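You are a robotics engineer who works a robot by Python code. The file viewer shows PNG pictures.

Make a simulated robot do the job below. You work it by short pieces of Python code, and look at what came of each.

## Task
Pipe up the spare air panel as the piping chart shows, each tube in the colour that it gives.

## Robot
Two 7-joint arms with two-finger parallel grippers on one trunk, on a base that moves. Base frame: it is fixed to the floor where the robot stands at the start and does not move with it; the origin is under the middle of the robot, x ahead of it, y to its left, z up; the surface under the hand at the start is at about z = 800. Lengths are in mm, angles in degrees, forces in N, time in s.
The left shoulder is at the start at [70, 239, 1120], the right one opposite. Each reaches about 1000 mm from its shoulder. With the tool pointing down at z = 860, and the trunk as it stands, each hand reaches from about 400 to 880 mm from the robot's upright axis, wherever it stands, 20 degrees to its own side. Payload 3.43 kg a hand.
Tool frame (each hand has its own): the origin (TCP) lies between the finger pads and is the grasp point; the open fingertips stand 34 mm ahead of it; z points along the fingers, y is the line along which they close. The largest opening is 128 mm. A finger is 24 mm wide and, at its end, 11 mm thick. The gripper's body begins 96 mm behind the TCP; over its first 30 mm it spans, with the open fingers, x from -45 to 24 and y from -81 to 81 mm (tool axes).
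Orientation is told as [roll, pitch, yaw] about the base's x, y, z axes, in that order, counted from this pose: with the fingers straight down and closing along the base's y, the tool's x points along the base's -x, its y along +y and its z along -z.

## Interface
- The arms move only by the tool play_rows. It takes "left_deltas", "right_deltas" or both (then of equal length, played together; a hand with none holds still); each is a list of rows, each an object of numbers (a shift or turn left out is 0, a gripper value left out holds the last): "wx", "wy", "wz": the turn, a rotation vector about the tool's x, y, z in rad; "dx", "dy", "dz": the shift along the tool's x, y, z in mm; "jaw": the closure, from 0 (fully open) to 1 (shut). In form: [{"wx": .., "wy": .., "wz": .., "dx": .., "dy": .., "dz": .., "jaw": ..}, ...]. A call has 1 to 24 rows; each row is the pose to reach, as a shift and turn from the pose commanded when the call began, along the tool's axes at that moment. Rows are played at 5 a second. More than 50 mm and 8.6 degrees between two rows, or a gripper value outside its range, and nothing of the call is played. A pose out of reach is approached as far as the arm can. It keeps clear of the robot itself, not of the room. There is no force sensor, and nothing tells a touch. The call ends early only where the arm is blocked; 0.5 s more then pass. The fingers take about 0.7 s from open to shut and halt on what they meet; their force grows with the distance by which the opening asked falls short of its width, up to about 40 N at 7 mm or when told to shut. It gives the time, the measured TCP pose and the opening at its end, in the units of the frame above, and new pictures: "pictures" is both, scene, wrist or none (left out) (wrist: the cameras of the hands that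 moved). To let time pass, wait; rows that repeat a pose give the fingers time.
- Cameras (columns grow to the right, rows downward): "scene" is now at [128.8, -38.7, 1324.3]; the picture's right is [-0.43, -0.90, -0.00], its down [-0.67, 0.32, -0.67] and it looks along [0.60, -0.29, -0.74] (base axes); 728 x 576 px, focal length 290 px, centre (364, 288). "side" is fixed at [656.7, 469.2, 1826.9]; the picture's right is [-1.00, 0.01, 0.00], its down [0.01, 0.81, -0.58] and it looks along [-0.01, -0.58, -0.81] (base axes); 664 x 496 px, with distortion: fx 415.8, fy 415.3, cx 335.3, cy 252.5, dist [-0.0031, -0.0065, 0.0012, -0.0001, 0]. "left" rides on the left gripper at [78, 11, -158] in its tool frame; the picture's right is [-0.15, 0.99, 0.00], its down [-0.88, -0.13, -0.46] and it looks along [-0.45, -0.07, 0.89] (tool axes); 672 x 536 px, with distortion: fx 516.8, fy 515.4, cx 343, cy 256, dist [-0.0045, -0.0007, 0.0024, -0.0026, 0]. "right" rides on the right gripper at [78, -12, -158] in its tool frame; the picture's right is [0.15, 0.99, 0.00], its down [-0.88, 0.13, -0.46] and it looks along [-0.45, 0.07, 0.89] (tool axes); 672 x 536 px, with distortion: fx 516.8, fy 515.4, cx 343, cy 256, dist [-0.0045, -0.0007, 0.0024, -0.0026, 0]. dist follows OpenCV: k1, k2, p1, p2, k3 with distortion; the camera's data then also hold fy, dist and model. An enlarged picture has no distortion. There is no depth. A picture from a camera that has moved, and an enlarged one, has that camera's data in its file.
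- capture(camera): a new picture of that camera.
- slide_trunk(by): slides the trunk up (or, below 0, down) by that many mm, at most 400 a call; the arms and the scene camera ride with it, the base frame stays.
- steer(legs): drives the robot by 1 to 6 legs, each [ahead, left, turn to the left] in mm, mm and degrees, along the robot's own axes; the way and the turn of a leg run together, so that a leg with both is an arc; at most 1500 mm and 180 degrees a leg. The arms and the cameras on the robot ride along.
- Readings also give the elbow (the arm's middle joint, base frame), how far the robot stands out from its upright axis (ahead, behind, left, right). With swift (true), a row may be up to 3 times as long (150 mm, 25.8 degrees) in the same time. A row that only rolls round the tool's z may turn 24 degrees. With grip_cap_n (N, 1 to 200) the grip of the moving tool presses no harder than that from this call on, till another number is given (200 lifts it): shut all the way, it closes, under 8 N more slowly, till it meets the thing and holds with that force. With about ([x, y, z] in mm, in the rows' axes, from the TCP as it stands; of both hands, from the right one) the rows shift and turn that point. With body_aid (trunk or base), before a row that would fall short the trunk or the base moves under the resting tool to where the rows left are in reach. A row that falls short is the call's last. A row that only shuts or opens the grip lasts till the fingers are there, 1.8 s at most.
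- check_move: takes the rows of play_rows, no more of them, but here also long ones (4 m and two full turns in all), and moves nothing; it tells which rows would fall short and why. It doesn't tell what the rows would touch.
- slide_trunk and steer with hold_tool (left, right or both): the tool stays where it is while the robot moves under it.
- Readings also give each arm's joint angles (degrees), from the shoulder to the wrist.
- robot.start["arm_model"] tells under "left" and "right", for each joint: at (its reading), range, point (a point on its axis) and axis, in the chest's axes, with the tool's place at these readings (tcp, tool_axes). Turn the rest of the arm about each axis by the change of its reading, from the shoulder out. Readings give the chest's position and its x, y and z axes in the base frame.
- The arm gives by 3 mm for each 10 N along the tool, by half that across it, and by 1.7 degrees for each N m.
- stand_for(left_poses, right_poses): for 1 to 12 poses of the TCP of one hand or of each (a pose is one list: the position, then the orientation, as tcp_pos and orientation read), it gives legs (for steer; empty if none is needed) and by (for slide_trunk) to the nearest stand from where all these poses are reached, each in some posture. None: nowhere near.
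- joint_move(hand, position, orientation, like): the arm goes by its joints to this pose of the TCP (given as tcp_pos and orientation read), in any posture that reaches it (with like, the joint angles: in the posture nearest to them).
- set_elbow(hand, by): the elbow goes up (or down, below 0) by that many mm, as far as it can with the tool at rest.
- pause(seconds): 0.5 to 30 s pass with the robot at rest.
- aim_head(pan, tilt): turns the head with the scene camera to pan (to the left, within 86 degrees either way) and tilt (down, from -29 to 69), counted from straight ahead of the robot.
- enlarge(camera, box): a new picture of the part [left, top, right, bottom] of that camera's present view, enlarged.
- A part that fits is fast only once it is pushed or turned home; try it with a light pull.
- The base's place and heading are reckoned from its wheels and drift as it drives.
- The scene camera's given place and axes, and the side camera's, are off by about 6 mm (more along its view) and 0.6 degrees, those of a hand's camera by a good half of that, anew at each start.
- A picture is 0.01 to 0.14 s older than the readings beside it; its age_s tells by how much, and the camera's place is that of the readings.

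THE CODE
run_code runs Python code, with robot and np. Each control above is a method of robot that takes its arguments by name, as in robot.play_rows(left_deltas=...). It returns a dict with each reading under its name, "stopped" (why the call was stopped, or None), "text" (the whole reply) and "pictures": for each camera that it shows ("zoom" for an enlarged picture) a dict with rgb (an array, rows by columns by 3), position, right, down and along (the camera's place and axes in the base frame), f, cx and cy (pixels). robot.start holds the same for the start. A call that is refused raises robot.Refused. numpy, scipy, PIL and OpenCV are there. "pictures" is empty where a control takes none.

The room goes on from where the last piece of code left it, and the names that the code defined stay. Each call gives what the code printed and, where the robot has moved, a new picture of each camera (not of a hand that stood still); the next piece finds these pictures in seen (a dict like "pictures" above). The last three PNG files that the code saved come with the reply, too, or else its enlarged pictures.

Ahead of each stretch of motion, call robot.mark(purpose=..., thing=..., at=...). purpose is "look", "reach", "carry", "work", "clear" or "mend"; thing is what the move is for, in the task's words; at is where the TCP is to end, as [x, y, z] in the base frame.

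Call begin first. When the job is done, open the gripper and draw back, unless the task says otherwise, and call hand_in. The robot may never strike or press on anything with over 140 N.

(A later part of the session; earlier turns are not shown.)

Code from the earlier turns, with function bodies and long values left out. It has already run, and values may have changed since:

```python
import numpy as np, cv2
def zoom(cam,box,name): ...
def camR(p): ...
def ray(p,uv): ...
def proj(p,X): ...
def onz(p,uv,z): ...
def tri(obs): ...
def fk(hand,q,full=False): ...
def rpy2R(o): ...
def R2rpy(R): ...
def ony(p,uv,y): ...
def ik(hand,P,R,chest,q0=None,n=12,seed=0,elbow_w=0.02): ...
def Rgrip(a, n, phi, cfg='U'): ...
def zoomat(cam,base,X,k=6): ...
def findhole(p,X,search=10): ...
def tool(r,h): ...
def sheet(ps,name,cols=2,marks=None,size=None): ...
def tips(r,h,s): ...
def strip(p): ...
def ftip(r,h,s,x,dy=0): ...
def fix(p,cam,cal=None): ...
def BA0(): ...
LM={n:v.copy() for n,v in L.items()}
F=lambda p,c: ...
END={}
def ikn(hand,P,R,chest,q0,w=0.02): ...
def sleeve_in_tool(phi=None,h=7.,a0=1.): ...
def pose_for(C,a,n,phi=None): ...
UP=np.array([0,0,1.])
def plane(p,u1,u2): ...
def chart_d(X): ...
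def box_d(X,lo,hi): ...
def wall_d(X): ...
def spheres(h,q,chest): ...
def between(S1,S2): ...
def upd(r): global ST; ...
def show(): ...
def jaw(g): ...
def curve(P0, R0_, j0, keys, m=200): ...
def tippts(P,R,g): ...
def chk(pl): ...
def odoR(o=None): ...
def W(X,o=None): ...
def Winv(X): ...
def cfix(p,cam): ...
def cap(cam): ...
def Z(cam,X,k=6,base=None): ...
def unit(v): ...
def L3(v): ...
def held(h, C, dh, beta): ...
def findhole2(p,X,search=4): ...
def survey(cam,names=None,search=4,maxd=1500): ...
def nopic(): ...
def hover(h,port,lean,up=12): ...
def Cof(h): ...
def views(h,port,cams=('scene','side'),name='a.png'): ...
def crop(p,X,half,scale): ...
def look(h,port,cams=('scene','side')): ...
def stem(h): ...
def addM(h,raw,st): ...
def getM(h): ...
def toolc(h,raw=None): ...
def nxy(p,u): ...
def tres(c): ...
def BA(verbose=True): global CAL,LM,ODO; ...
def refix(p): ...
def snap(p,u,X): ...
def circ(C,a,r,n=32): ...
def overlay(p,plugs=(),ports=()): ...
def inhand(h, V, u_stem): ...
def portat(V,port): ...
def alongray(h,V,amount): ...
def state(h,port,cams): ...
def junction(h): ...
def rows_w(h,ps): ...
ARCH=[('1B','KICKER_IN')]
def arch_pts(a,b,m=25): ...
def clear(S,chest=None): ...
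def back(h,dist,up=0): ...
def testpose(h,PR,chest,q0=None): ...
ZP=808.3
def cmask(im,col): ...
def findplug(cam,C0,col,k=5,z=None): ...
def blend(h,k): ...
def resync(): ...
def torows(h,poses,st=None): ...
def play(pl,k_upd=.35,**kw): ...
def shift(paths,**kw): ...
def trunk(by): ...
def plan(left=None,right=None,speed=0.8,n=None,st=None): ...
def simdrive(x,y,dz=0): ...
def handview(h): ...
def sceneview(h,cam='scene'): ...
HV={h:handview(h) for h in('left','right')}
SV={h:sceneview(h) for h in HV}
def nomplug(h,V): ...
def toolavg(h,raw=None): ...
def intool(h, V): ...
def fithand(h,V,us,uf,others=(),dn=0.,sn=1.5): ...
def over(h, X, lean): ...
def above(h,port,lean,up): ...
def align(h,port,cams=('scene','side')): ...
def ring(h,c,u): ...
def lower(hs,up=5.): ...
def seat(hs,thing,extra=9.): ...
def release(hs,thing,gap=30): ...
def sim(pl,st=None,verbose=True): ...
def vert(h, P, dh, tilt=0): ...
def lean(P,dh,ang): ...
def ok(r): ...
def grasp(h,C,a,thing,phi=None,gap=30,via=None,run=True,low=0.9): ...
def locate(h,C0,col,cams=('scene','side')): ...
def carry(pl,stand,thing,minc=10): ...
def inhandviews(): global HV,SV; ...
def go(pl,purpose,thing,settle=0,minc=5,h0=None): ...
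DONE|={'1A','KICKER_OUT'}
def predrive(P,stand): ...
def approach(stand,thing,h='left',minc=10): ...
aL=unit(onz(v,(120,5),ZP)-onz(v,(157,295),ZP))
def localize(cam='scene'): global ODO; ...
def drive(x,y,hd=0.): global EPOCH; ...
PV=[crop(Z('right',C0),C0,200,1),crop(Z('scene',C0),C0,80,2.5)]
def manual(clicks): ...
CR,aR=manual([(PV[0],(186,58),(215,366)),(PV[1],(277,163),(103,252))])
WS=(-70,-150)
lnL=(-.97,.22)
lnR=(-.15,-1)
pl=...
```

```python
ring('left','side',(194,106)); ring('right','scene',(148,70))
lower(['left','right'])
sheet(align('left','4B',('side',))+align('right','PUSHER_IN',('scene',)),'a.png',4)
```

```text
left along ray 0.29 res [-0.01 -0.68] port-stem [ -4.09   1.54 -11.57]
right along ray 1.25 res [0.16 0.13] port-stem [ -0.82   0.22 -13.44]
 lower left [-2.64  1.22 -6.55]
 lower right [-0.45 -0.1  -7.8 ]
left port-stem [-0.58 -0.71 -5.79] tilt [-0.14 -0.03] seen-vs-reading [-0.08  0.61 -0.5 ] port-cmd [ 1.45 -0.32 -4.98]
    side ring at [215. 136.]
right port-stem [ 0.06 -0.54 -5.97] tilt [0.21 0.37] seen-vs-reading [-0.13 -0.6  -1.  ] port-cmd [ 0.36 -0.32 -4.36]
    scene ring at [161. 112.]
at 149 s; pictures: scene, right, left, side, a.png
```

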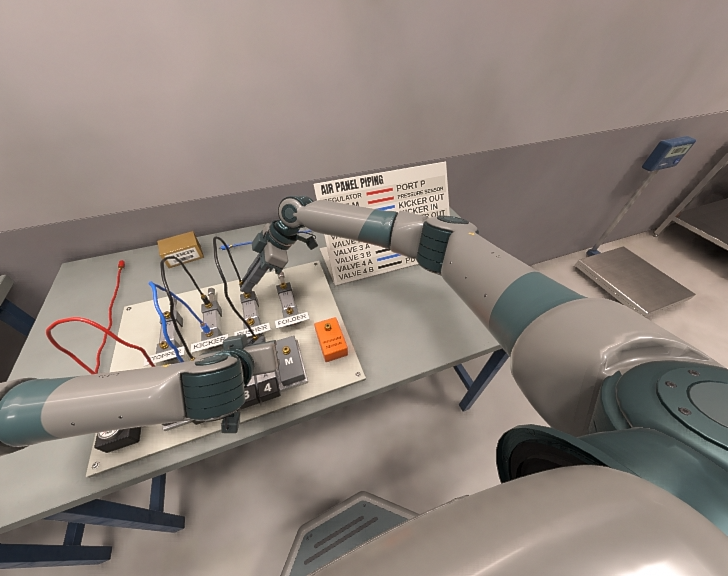

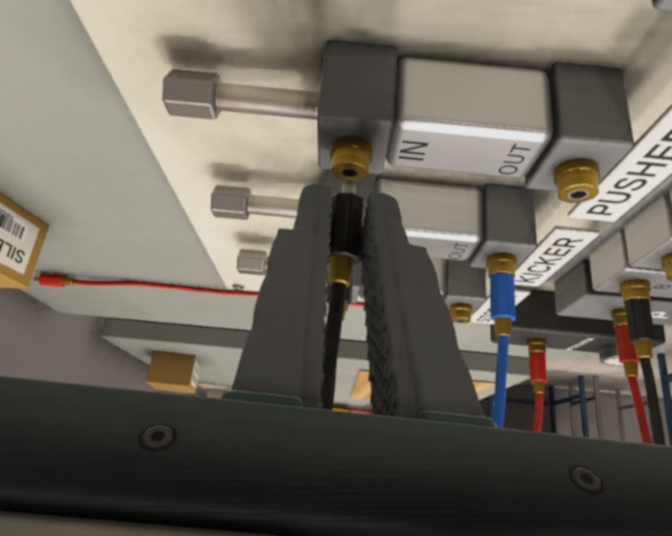

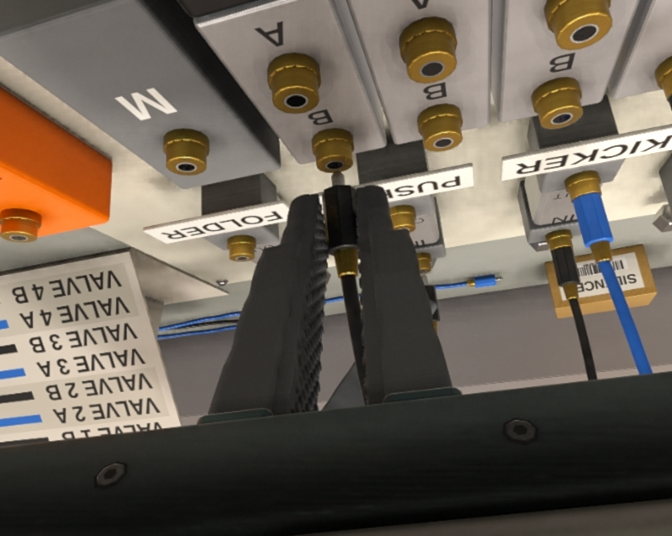

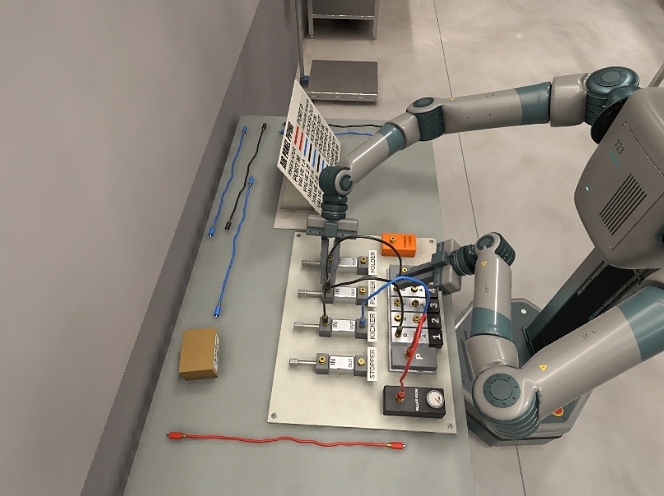

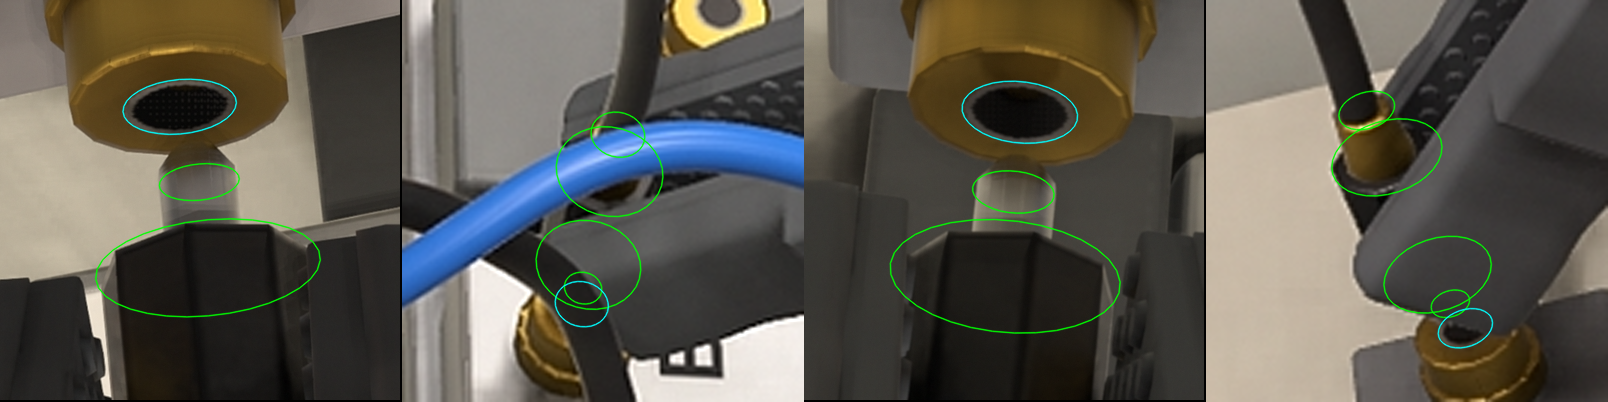

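```python
ring('right','scene',(158,113))
sheet(seat(['left','right'],'black tube into valve 4 B and PUSHER IN'),'a.png',2)
```

```text
right along ray 0.48 res [0.1  0.11] port-stem [ 0.02 -0.96 -5.73]
 seat left [ 0.23 -0.55 -0.  ] -12.2
 seat right [ 0.15 -0.82 -0.  ] -11.8
left measured-cmd [0.21 0.02 0.88] 13.5
right measured-cmd [ 0.37 -1.    3.23] 13.7
at 151 s; pictures: scene, right, left, side, a.png
```

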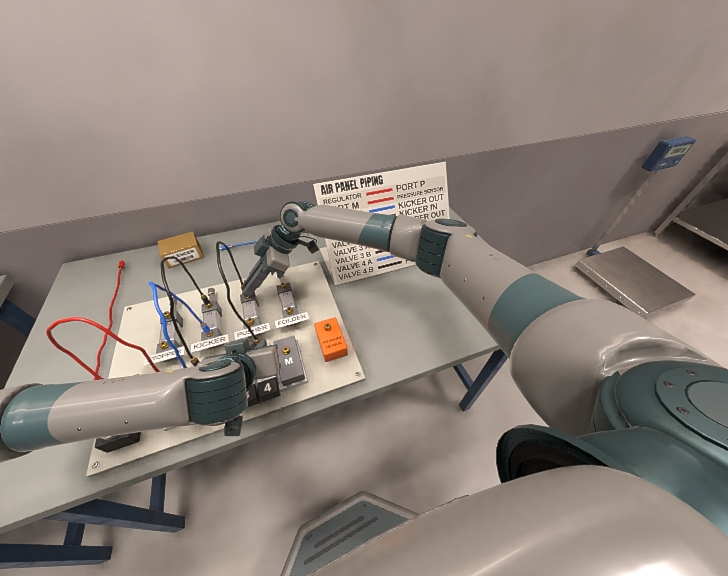

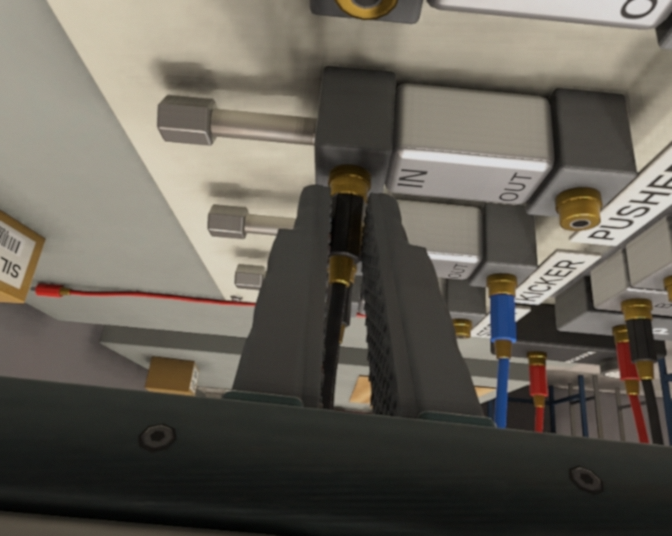

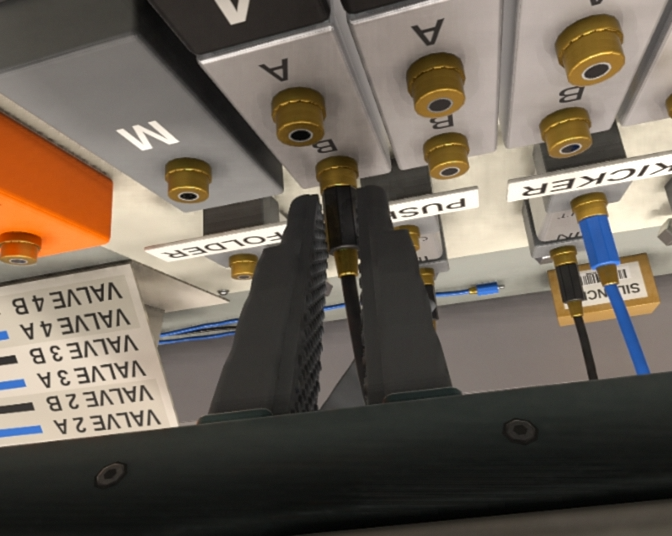

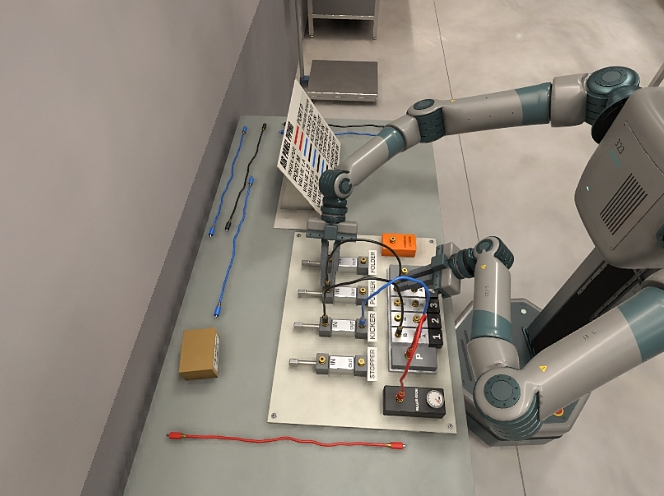

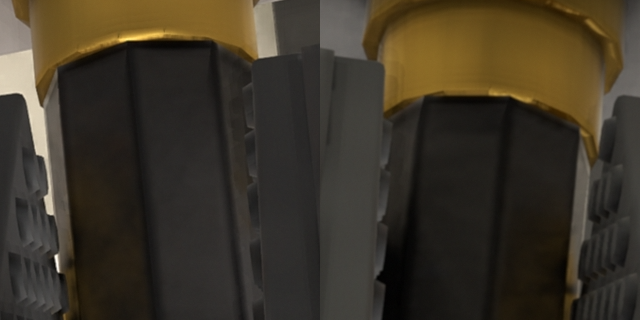

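```python
js=release(['left','right'],'black tube'); sheet(js,'a.png',2)
DONE|={'4B','PUSHER_IN'}; ARCH.append(('4B','PUSHER_IN'))
dB=unit(END['blue2'][1]-END['blue2'][0])
for phi in(42,):
    for ch in [(270,-330,1255),(280,-330,1300),(290,-300,1320),(280,-400,1300)]: testpose('left',pose_for(END['blue2'][1],dB,UP,phi),ch)
A=(280,-330)
pl=plan(left=[(*back('left',45),jaw(34)),(*lean([405,-95,1010],(-.9,.4),18),None),(*lean([430,-40,1160],(-.5,.85),5),None),(*vert('left',predrive([965,-95,1150],A),dB,5),None)],
        right=[(*back('right',45),jaw(34)),(*lean([655,-200,990],(-.1,-1),25),None),(*lean([600,-300,1080],(-.1,-1),10),None),(*vert('right',predrive([930,-600,1110],A),-dB,0),None)]); sim(pl); chk(pl)
```

```text
left [ 270. -330. 1255.] err 0.0 [  77.    9. -114.   59.   62. -100.  -37.] elb [ 751.  -53. 1149.] {'wall': 37, 'table': 60, '1B': 58, '4B': 55}
left [ 280. -330. 1300.] err 0.0 [  72.    8. -112.   55.   57.  -98.  -37.] elb [ 751.  -60. 1157.] {'wall': 37, 'table': 60}
left [ 290. -300. 1320.] err 0.0 [  69.    4. -110.   52.   55.  -99.  -36.] elb [ 754.  -57. 1157.] {'wall': 37, 'table': 60}
left [ 280. -400. 1300.] err 0.0 [  72.   16. -111.   61.   54.  -96.  -38.] elb [ 744.  -71. 1162.] {'wall': 37, 'table': 60, '4B': 66}
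 sim left 20 {'lim': (5.0, 2), 'tip_panel': (12.0, 0), 'f_1A': (30.0, 14), 'f_4B': (16.0, 0)} [ 101.   32.  -90.   81.   95. -101.  -47.]
 sim right 20 {'tip_panel': (11.0, 0), 'f_4B': (17.0, 0)} [ 98.  42. -89.  90.  96. -96. -37.]
 check: every row is in reach
at 152 s; pictures: scene, right, left, side, a.png
```

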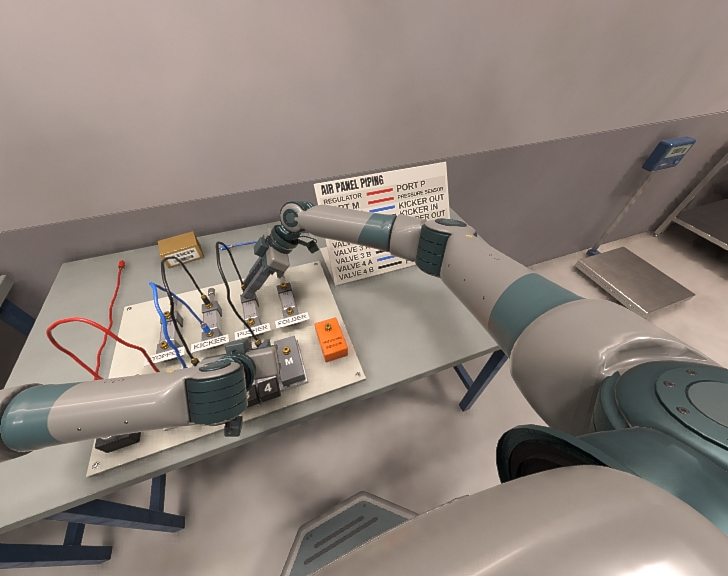

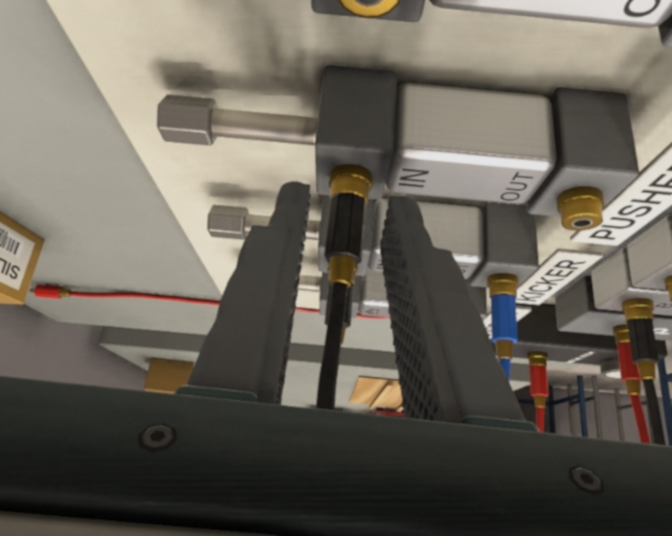

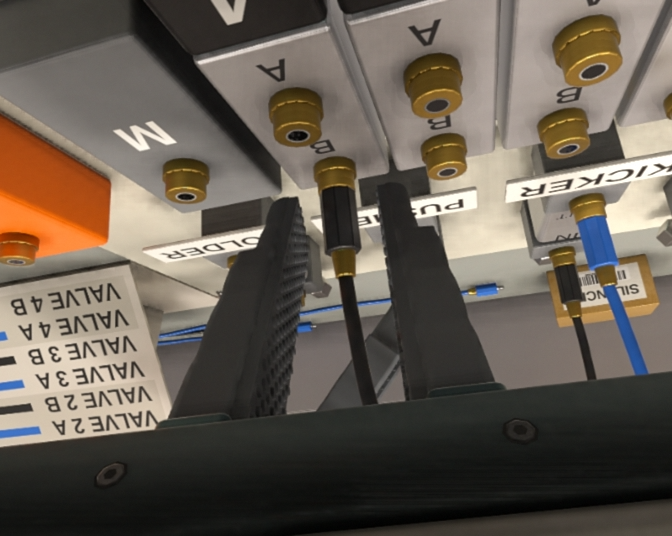

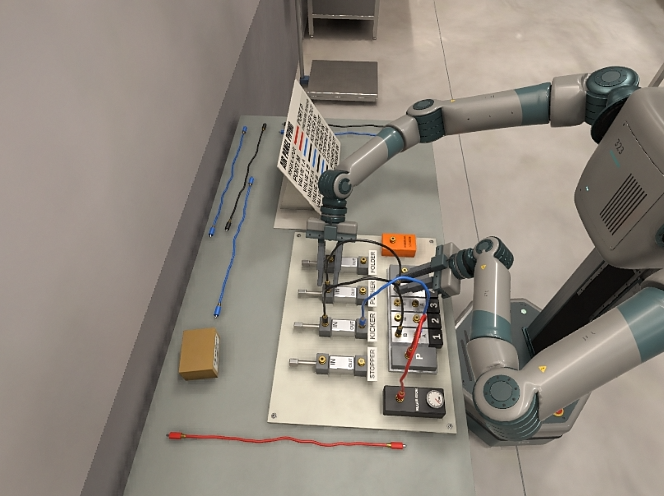

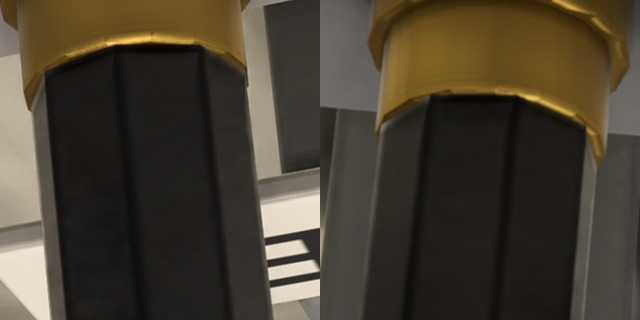

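```python
A=(262,-340)
pl=plan(left=[(*back('left',45),jaw(34)),(*lean([405,-95,1010],(-.9,.4),18),None),(*lean([430,-45,1165],(-.5,.85),5),None),(*vert('left',predrive([955,-100,1150],A),dB,5),None)],
        right=[(*back('right',45),jaw(34)),(*lean([655,-200,990],(-.1,-1),25),None),(*lean([610,-300,1090],(-.1,-1),10),None),(*vert('right',predrive([915,-610,1140],A),-dB,0),None)])
go(pl,'clear','black tube')
approach(A,'blue tube'); show()
CL,aL,os_=locate('left',W(END['blue2'][1]),'blue',('scene',)); sheet(os_,'a.png',3)
```

```text
sim left 20 {'lim': (5.0, 2), 'tip_panel': (12.0, 0), 'f_1A': (34.0, 14), 'f_4B': (16.0, 0)} [ 101.   32.  -90.   79.   94. -101.  -48.]
 sim right 20 {'tip_panel': (11.0, 0), 'f_4B': (17.0, 0)} [100.  41. -89.  88.  98. -98. -37.]
 check: every row is in reach
  left err [0.7 2.4 0.5] 0.1 gap 33.6
  right err [2.  1.4 0.6] 0.46 gap 33.5
 drive {('left', 'wall'): 51, ('right', 'chart'): 35, ('right', 'wall'): 58}
 base [271.2, -347.1, 0.5]
 odo [  8.09 -10.68  -0.2 ] n 5 res max 0.14
left [ 972.1 -105.6 1149.6] [  0.2   5.1 -94.8] gap 33.6 q [ 100.   32.  -86.   78.   92. -103.  -48.] elb [ 716.   96. 1324.]
right [ 930.1 -613.5 1142.3] [ 0.1  0.1 85.4] gap 33.5 q [  98.   42.  -84.   90.   96. -101.  -36.] elb [ 683. -840. 1311.]
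base [271.2, -347.1, 0.5] chest [279.4, -345.7, 1259.9] t 159.9
  left plug [982.   -89.02 808.3 ] a [0.08 1.   0.  ] d 18.2 area 422 off [-0.18 -1.56  0.3 ]
   scene no min() iterable argument is empty
at 160 s; pictures: scene, right, left, side, a.png
```

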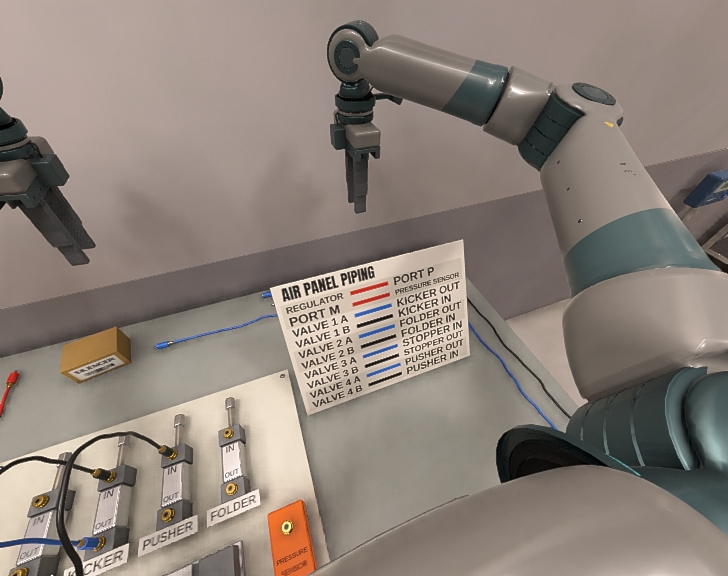

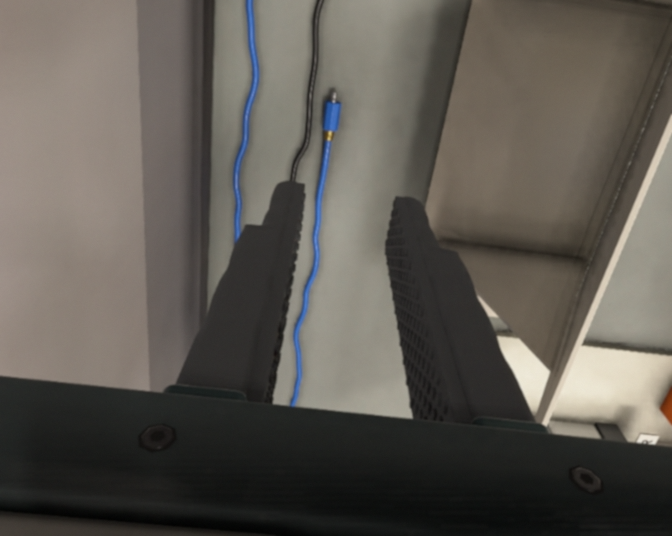

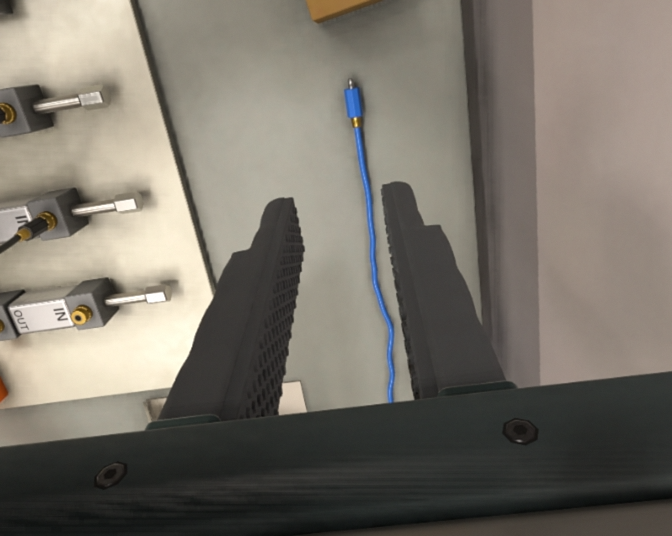

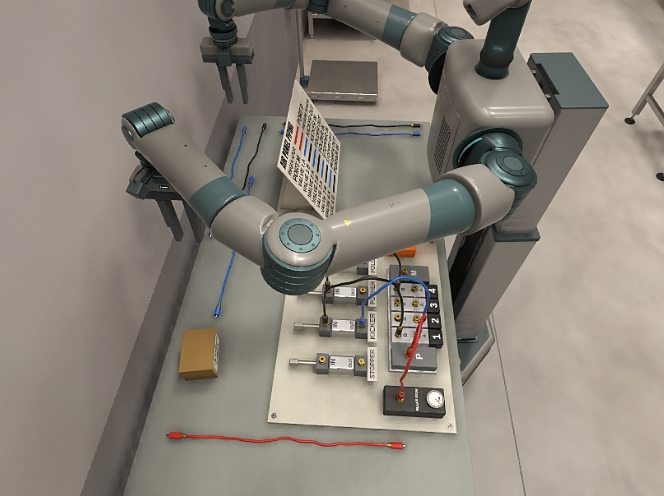

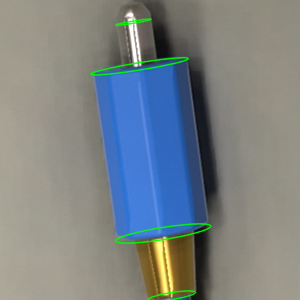

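```python
_chart_d,_wall_d=chart_d,wall_d
def chart_d(X): return _chart_d(Winv(np.atleast_2d(X)))
def wall_d(X): return _wall_d(Winv(np.atleast_2d(X)))
n1,c1=plane(cfix(seen['left'],'left'),(532,5),(540,380)); n2,c2=plane(cfix(seen['scene'],'scene'),(20,287),(250,250)); n3,c3=plane(cfix(seen['right'],'right'),(137,5),(150,385)); n4,c4=plane(cfix(seen['side'],'side'),(266,0),(81,495))
for y in(-600,-350,-100): print([Winv(np.linalg.solve(np.array([a[0],b[0],[0,1,0]]),[a[1],b[1],y])).round() for a,b in[((n1,c1),(n4,c4)),((n3,c3),(n4,c4)),((n1,c1),(n2,c2))]])
grasp('left',CL,aL,'blue tube',phi=42,gap=32,via=[(*pose_for(CL+UP*180+[-8,-5,0],aL,UP,66),jaw(32)),(*pose_for(CL+UP*65,aL,UP,46),jaw(32))]); j=junction('left')
pl=plan(left=[(*held('left',CL+[-5,4,26],aL,14),1),(*held('left',CL+[-35,30,78],aL,48),1)])
carry(pl,(190,-50),'blue tube'); show(); sheet([j],'a.png')
```

```text
[array([1088., -587.,  864.]), array([1093., -587.,  854.]), array([1067., -588.,  926.])]
[array([1102., -337.,  877.]), array([1102., -337.,  876.]), array([1078., -337.,  951.])]
[array([1116.,  -87.,  891.]), array([1112.,  -87.,  898.]), array([1089.,  -87.,  975.])]
 sim left 13 {'tipz': (800.4, 11)} [  78.    8. -118.   59.   65.  -97.  -36.]
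 check: every row is in reach
  left err [1.   1.2  1.63] 0.19 gap 32.5
  gap 13.4
  in tool: along -1.03 normal -0.01 side -1.15
 sim left 9 {'tipz': (805.9, 0)} [ 81.  41. -92.  84.  84. -82. -51.]
 check: every row is in reach
  left err [ 0.79  1.41 -0.76] 0.16 gap 13.4
 drive {('left', 'box'): 17, ('right', 'chart'): 52, ('right', 'wall'): 49}
 base [188.0, -41.0, 0.7]
 odo [ 5.39 -5.13 -0.15] n 11 res max 0.16
left [860.  250.6 915.7] [ -0.1   0.1 -94.6] gap 13.4 q [ 81.  41. -92.  84.  84. -82. -51.] elb [ 593.  456. 1206.]
right [ 844.3 -313.7 1141.5] [ 0.1  0.3 85.7] gap 33.5 q [  98.   42.  -84.   90.   96. -101.  -36.] elb [ 598. -544. 1312.]
base [188.0, -41.0, 0.7] chest [191.4, -45.5, 1259.7] t 169.5
at 170 s; pictures: scene, right, left, side, a.png
```

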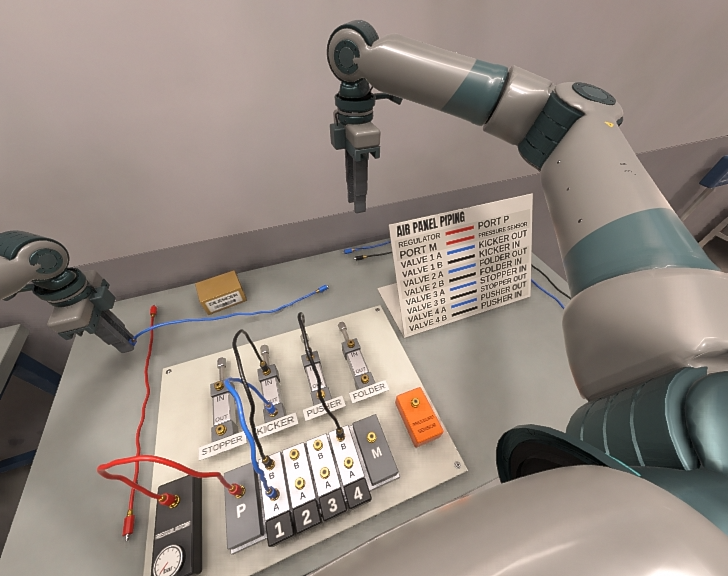

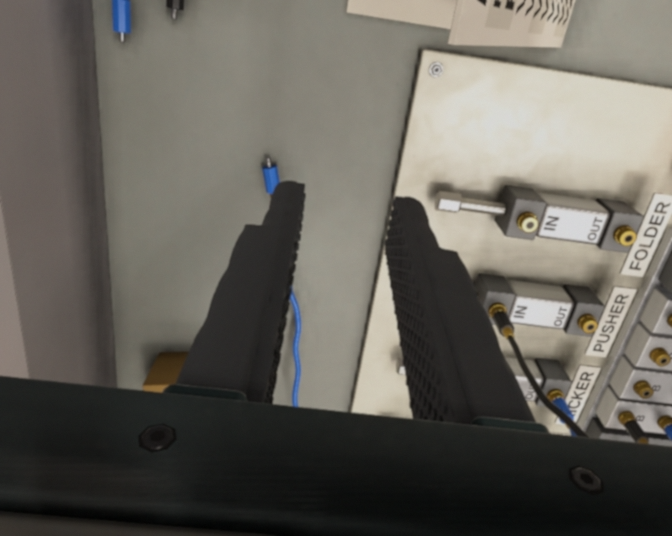

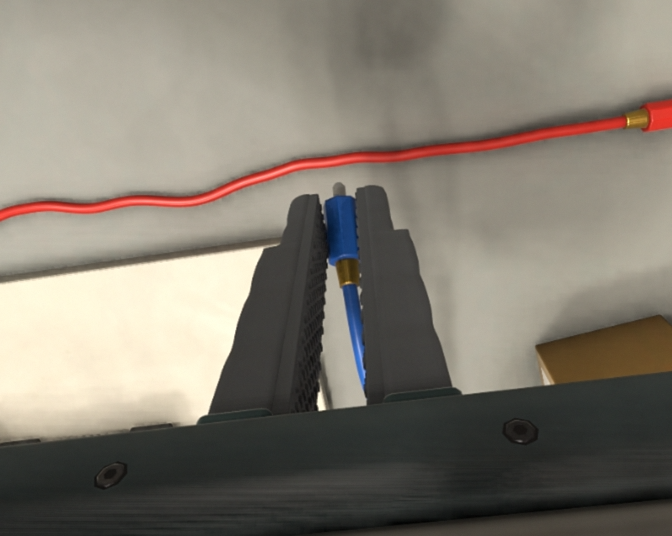

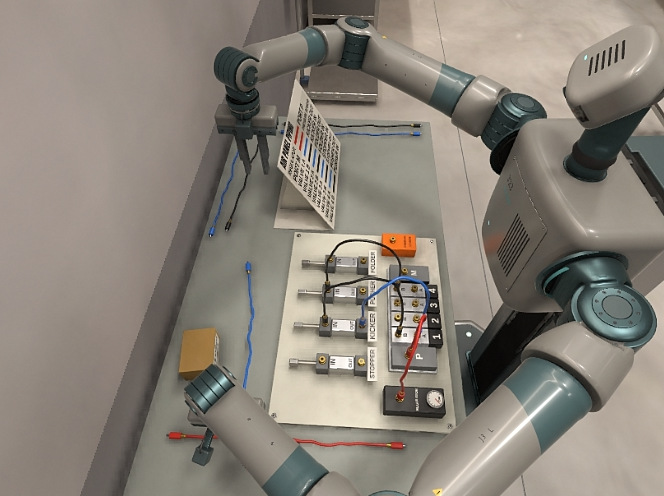

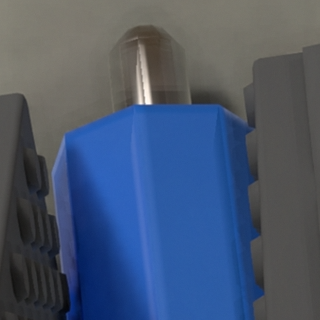

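```python
C0=onz(cfix(seen['scene'],'scene'),(322,289),ZP)
CR,aR,os_=locate('scene',C0,'blue',('side',)); sheet(os_,'a.png',3); print(CR,aR)
assert aR[1]<-.9
grasp('right',CR,aR,'blue tube',phi=42,gap=32,via=[(*pose_for(CR+UP*170+[-10,0,0],aR,UP,64),jaw(32)),(*pose_for(CR+UP*65,aR,UP,46),jaw(32))])
sheet([junction('right')],'b.png')
```

```text
scene plug [ 908.7  -226.23  808.3 ] a [ 0.19 -0.98  0.  ] d 18.8 area 370 off [ 1.07 -3.63  0.  ]
  side plug [ 909.8  -227.72  808.3 ] a [ 0.17 -0.99  0.  ] d 19.5 area 334 off [ 1.1  -1.49  0.  ]
[ 909.25 -226.97  808.3 ] [ 0.18 -0.98  0.  ]
 sim right 14 {'tipz': (800.4, 12)} [  77.    0. -118.   52.   64.  -96.  -40.]
 check: every row is in reach
  right err [2.34 1.24 0.23] 0.2 gap 32.4
  gap 13.5
  in tool: along 0.8 normal 1.51 side 2.48
at 174 s; pictures: scene, right, side, a.png, b.png
```

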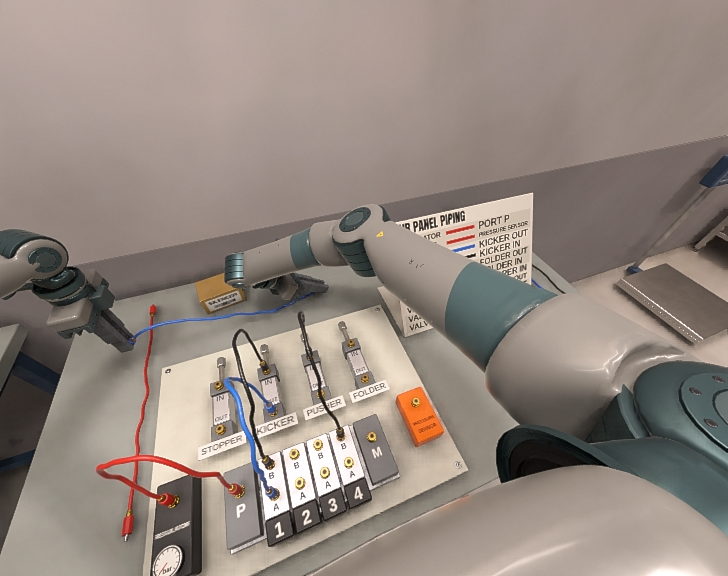

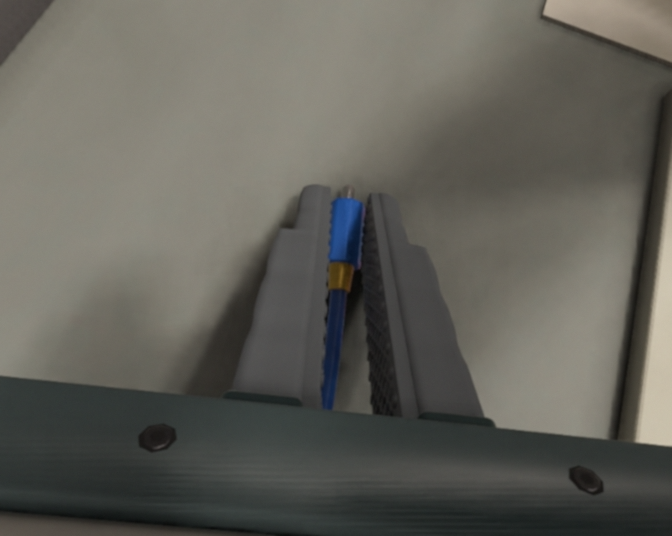

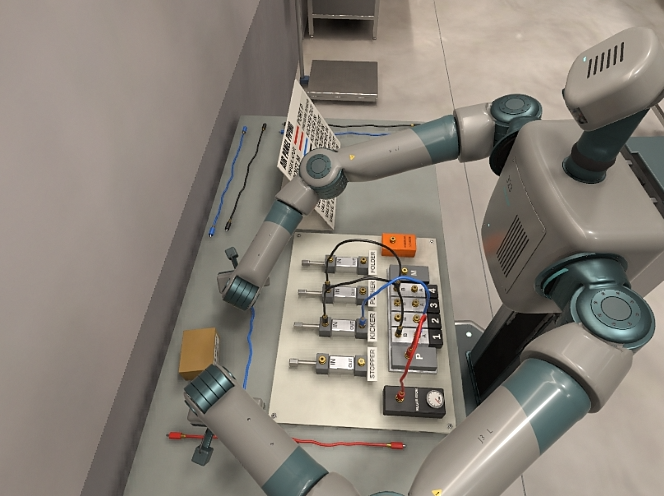

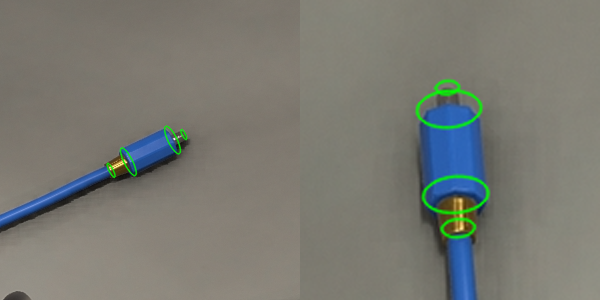

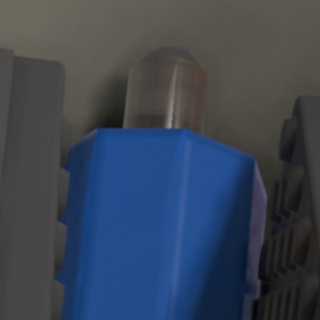

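```python
WS=(-100,-130)
pl=plan(left=[(*held('left',[855,215,945],aL,58),1),(*held('left',[775,25,1165],(-.45,1),90),1)],right=[(*held('right',CR+[-2,12,55],aR,12),1),(*held('right',[900,-135,1115],(-.1,-1),90),1)])
carry(pl,WS,'blue tube'); inhandviews()
```

```text
sim left 16 {} [ 91.  48. -75. 119.  94. -62.   7.]
 sim right 16 {'tipz': (813.0, 0)} [ 83.  37. -69.  81. 109. -73. -42.]
 check: every row is in reach
  left err [ 0.32  0.2  -1.64] 0.18 gap 13.4
  right err [-2.15 -0.75 -1.24] 0.14 gap 13.5
 drive {('left', '1B'): 58, ('left', '1A'): 55}
 base [-109.7, -137.5, 1.0]
 odo [-0.01 -6.22 -0.11] n 11 res max 0.12
at 182 s; pictures: scene, right, left, side, a.png
```

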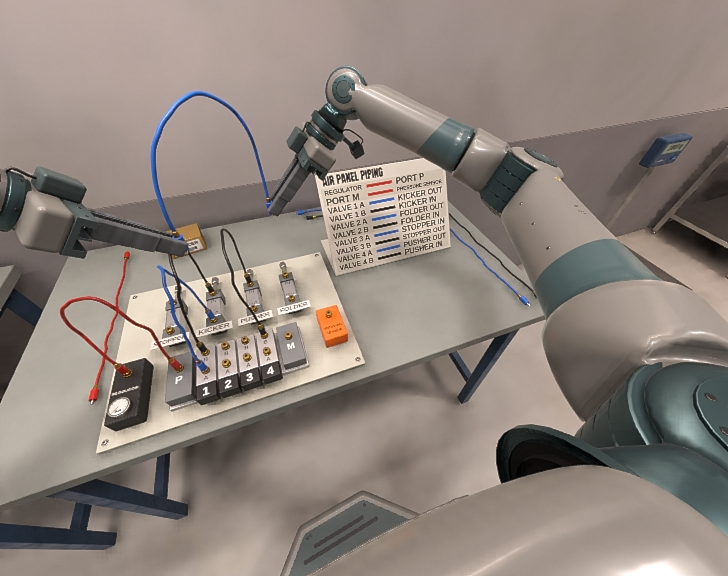

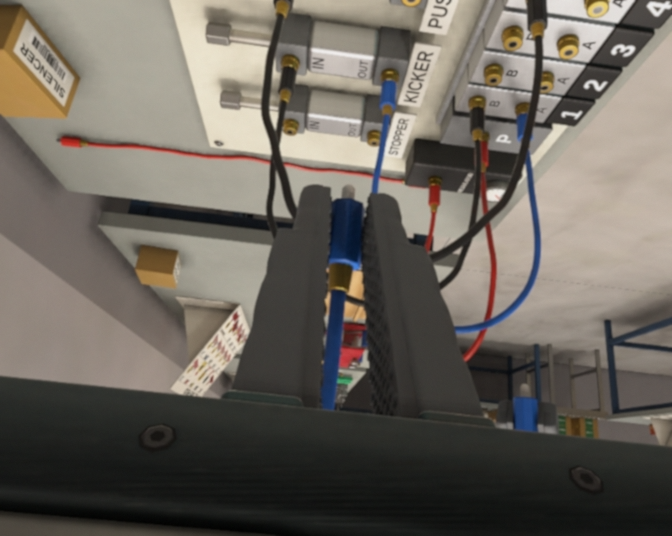

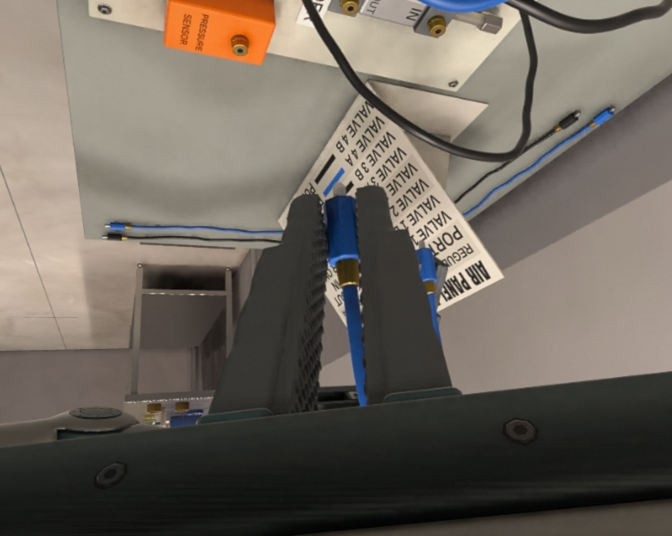

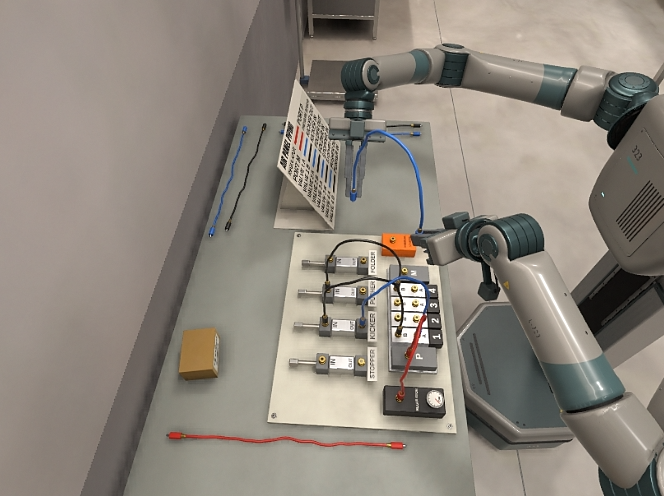

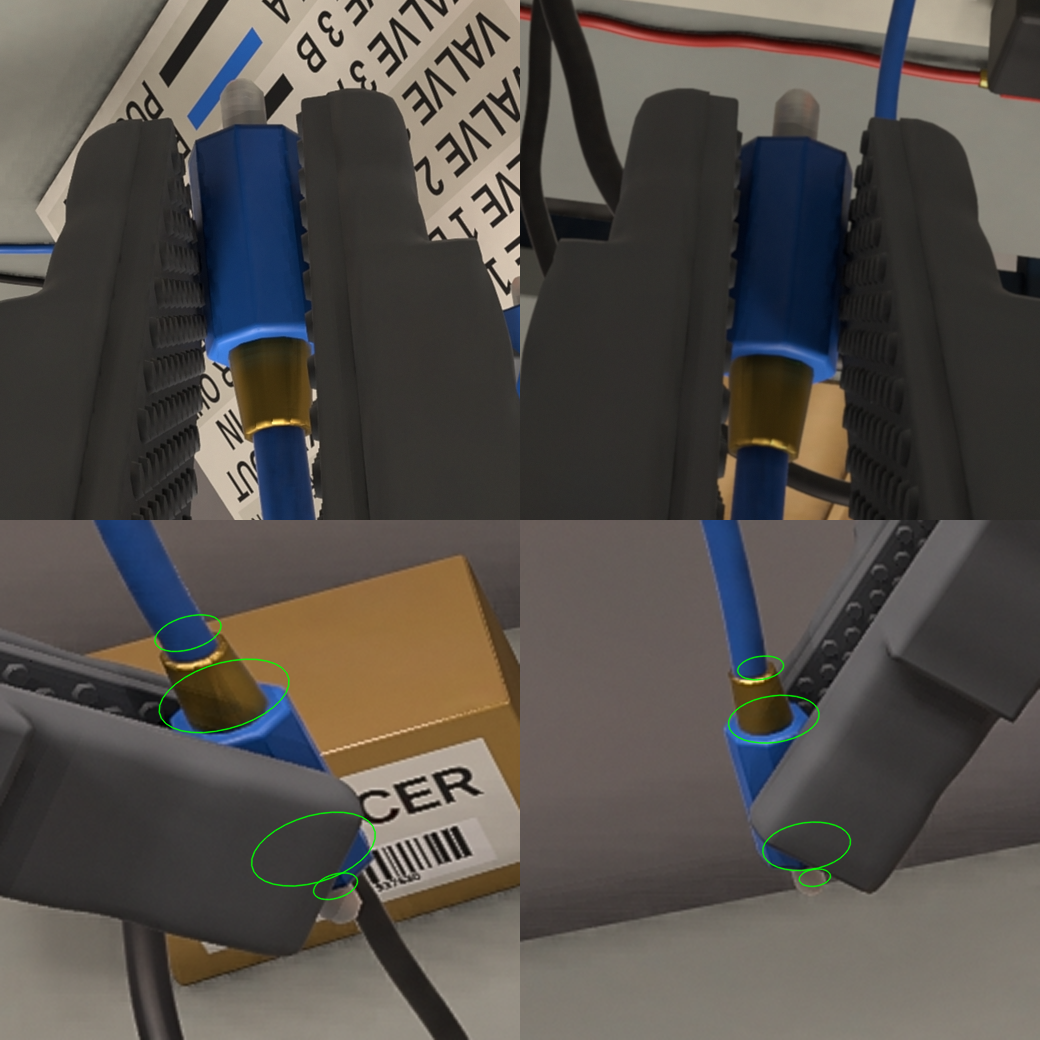

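```python
fithand('left',HV['left'],(241,99),(278,431),[(SV['left'],(340,383),(193,132))],dn=.5,sn=1.2)
fithand('right',HV['right'],(277,109),(242.5,451),[(SV['right'],(289,361),(233,153))],dn=.5,sn=1.2)
lnL=(-.95,.3); lnR=(-.1,-1)
pl=plan(left=[(*over('left',[420,-130,1075],(-.85,.5)),1),(*over('left',W(LM['4A'])+[-8,-4,48],lnL),1),(*above('left','4A',lnL,12),1)],
        right=[(*over('right',[590,-200,1020],lnR),1),(*over('right',W(LM['PUSHER_OUT'])+[0,-14,46],lnR),1),(*above('right','PUSHER_OUT',lnR,12),1)])
go(pl,'carry','blue tube to valve 4 A and PUSHER OUT')
sheet(align('left','4A')+align('right','PUSHER_OUT'),'a.png',3)
```

```text
left along,side,normal [ 1.38 -0.13  0.59] yaw,pitch [-0.19  0.5 ] pose off [-0.2  -0.64 -0.44] res 0.9
right along,side,normal [-0.29  0.1   0.29] yaw,pitch [-0.29  1.1 ] pose off [-0.39  0.71 -0.71] res 1.0
 sim left 13 {'lim': (3.0, 6), 'tip_panel': (17.0, 12)} [  70.   26. -100.  133.   21.  -90.   91.]
 sim right 13 {'tip_panel': (15.0, 12)} [ 64.  27. -74.  82.  94. -56. -41.]
 check: every row is in reach
  left err [-0.13  1.14  1.15] 0.44 gap 13.4
  right err [-2.34 -1.61 -2.91] 0.1 gap 13.5
left port-stem [  0.67  -2.03 -11.93] tilt [-0.1  -0.05] seen-vs-reading [-0.29  0.85 -1.01] port-cmd [  0.07  -0.33 -12.4 ]
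    scene ring at [133.  98.]
    side ring at [237. 120.]
right port-stem [ 2.67  1.23 -9.27] tilt [0.02 0.11] seen-vs-reading [0.25 0.1  0.2 ] port-cmd [  0.82   0.54 -11.  ]
    scene ring at [169. 104.]
    side ring at [232. 111.]
at 185 s; pictures: scene, right, left, side, a.png
```

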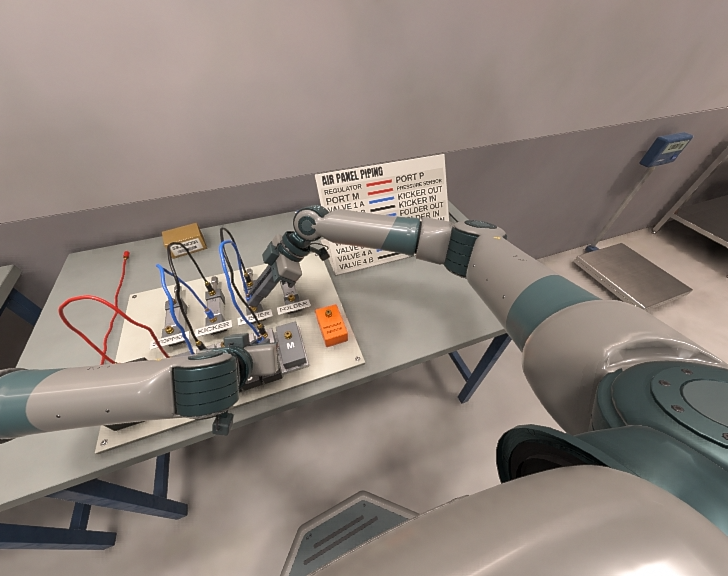

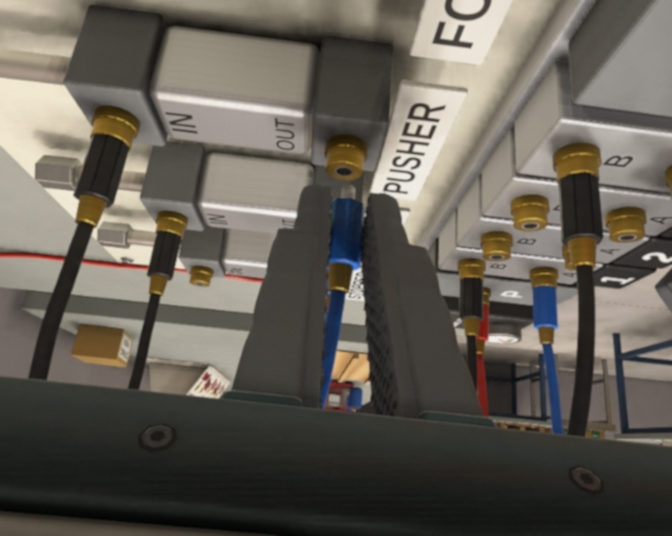

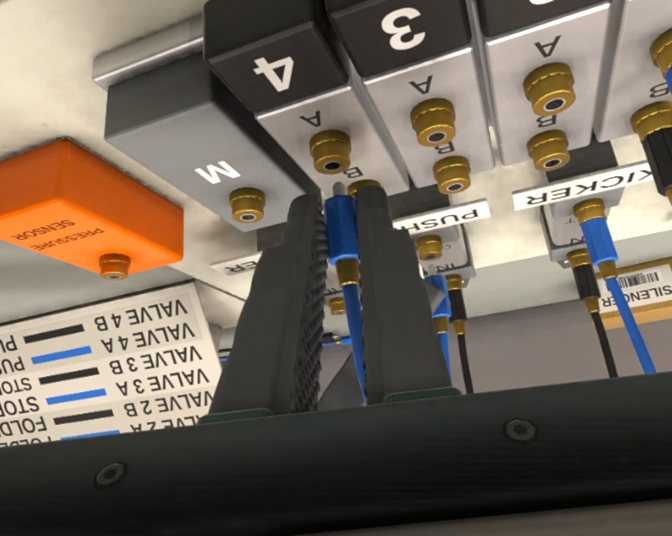

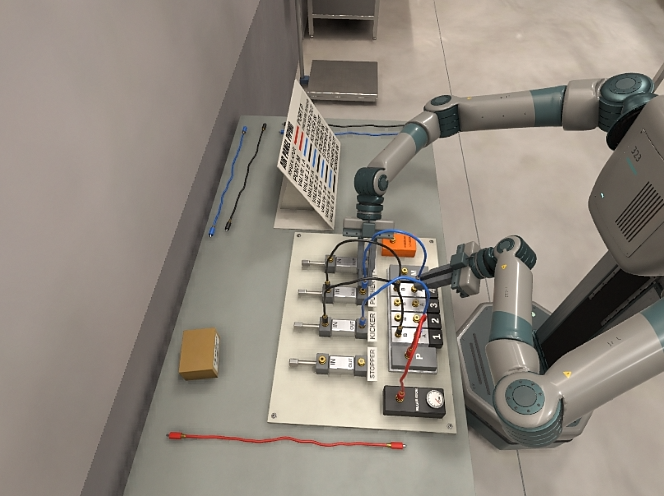

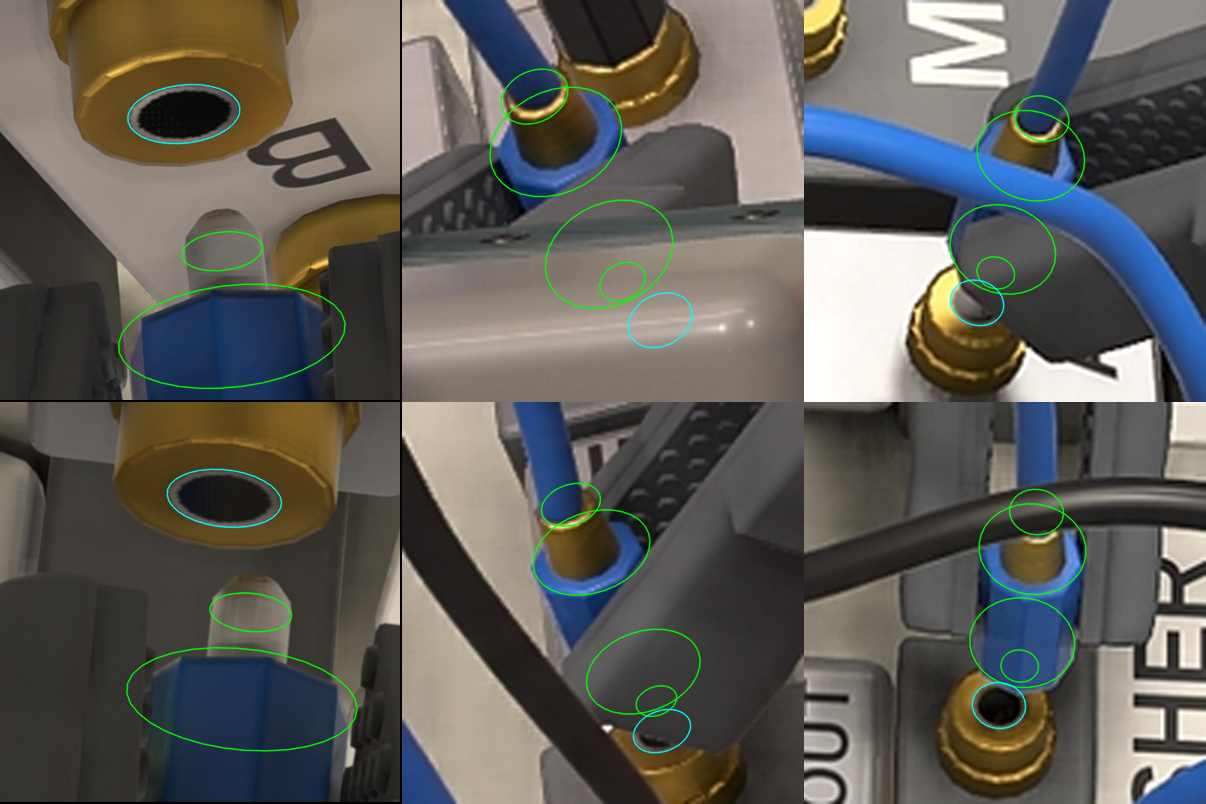

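```python
ring('left','side',(234,122)); ring('right','scene',(165,110))
lower(['left','right'])
sheet(align('left','4A',('side',))+align('right','PUSHER_OUT',('scene',)),'a.png',4)
```

```text
left along ray 0.42 res [ 0.02 -0.39] port-stem [  0.33  -1.89 -11.73]
right along ray 0.96 res [-0.18 -0.31] port-stem [ 2.64  0.38 -8.83]
 lower left [ 0.08 -1.06 -7.  ]
 lower right [ 1.72  0.16 -4.76]
left port-stem [ 0.32  0.71 -4.44] tilt [-0.16  0.  ] seen-vs-reading [ 0.21 -0.03  0.36] port-cmd [-0.25  0.83 -5.27]
    side ring at [223. 131.]
right port-stem [ 0.26  1.05 -5.3 ] tilt [0.03 0.06] seen-vs-reading [-0.44 -0.12 -0.25] port-cmd [-0.92 -0.22 -5.93]
    scene ring at [173. 112.]
at 186 s; pictures: scene, right, left, side, a.png
```

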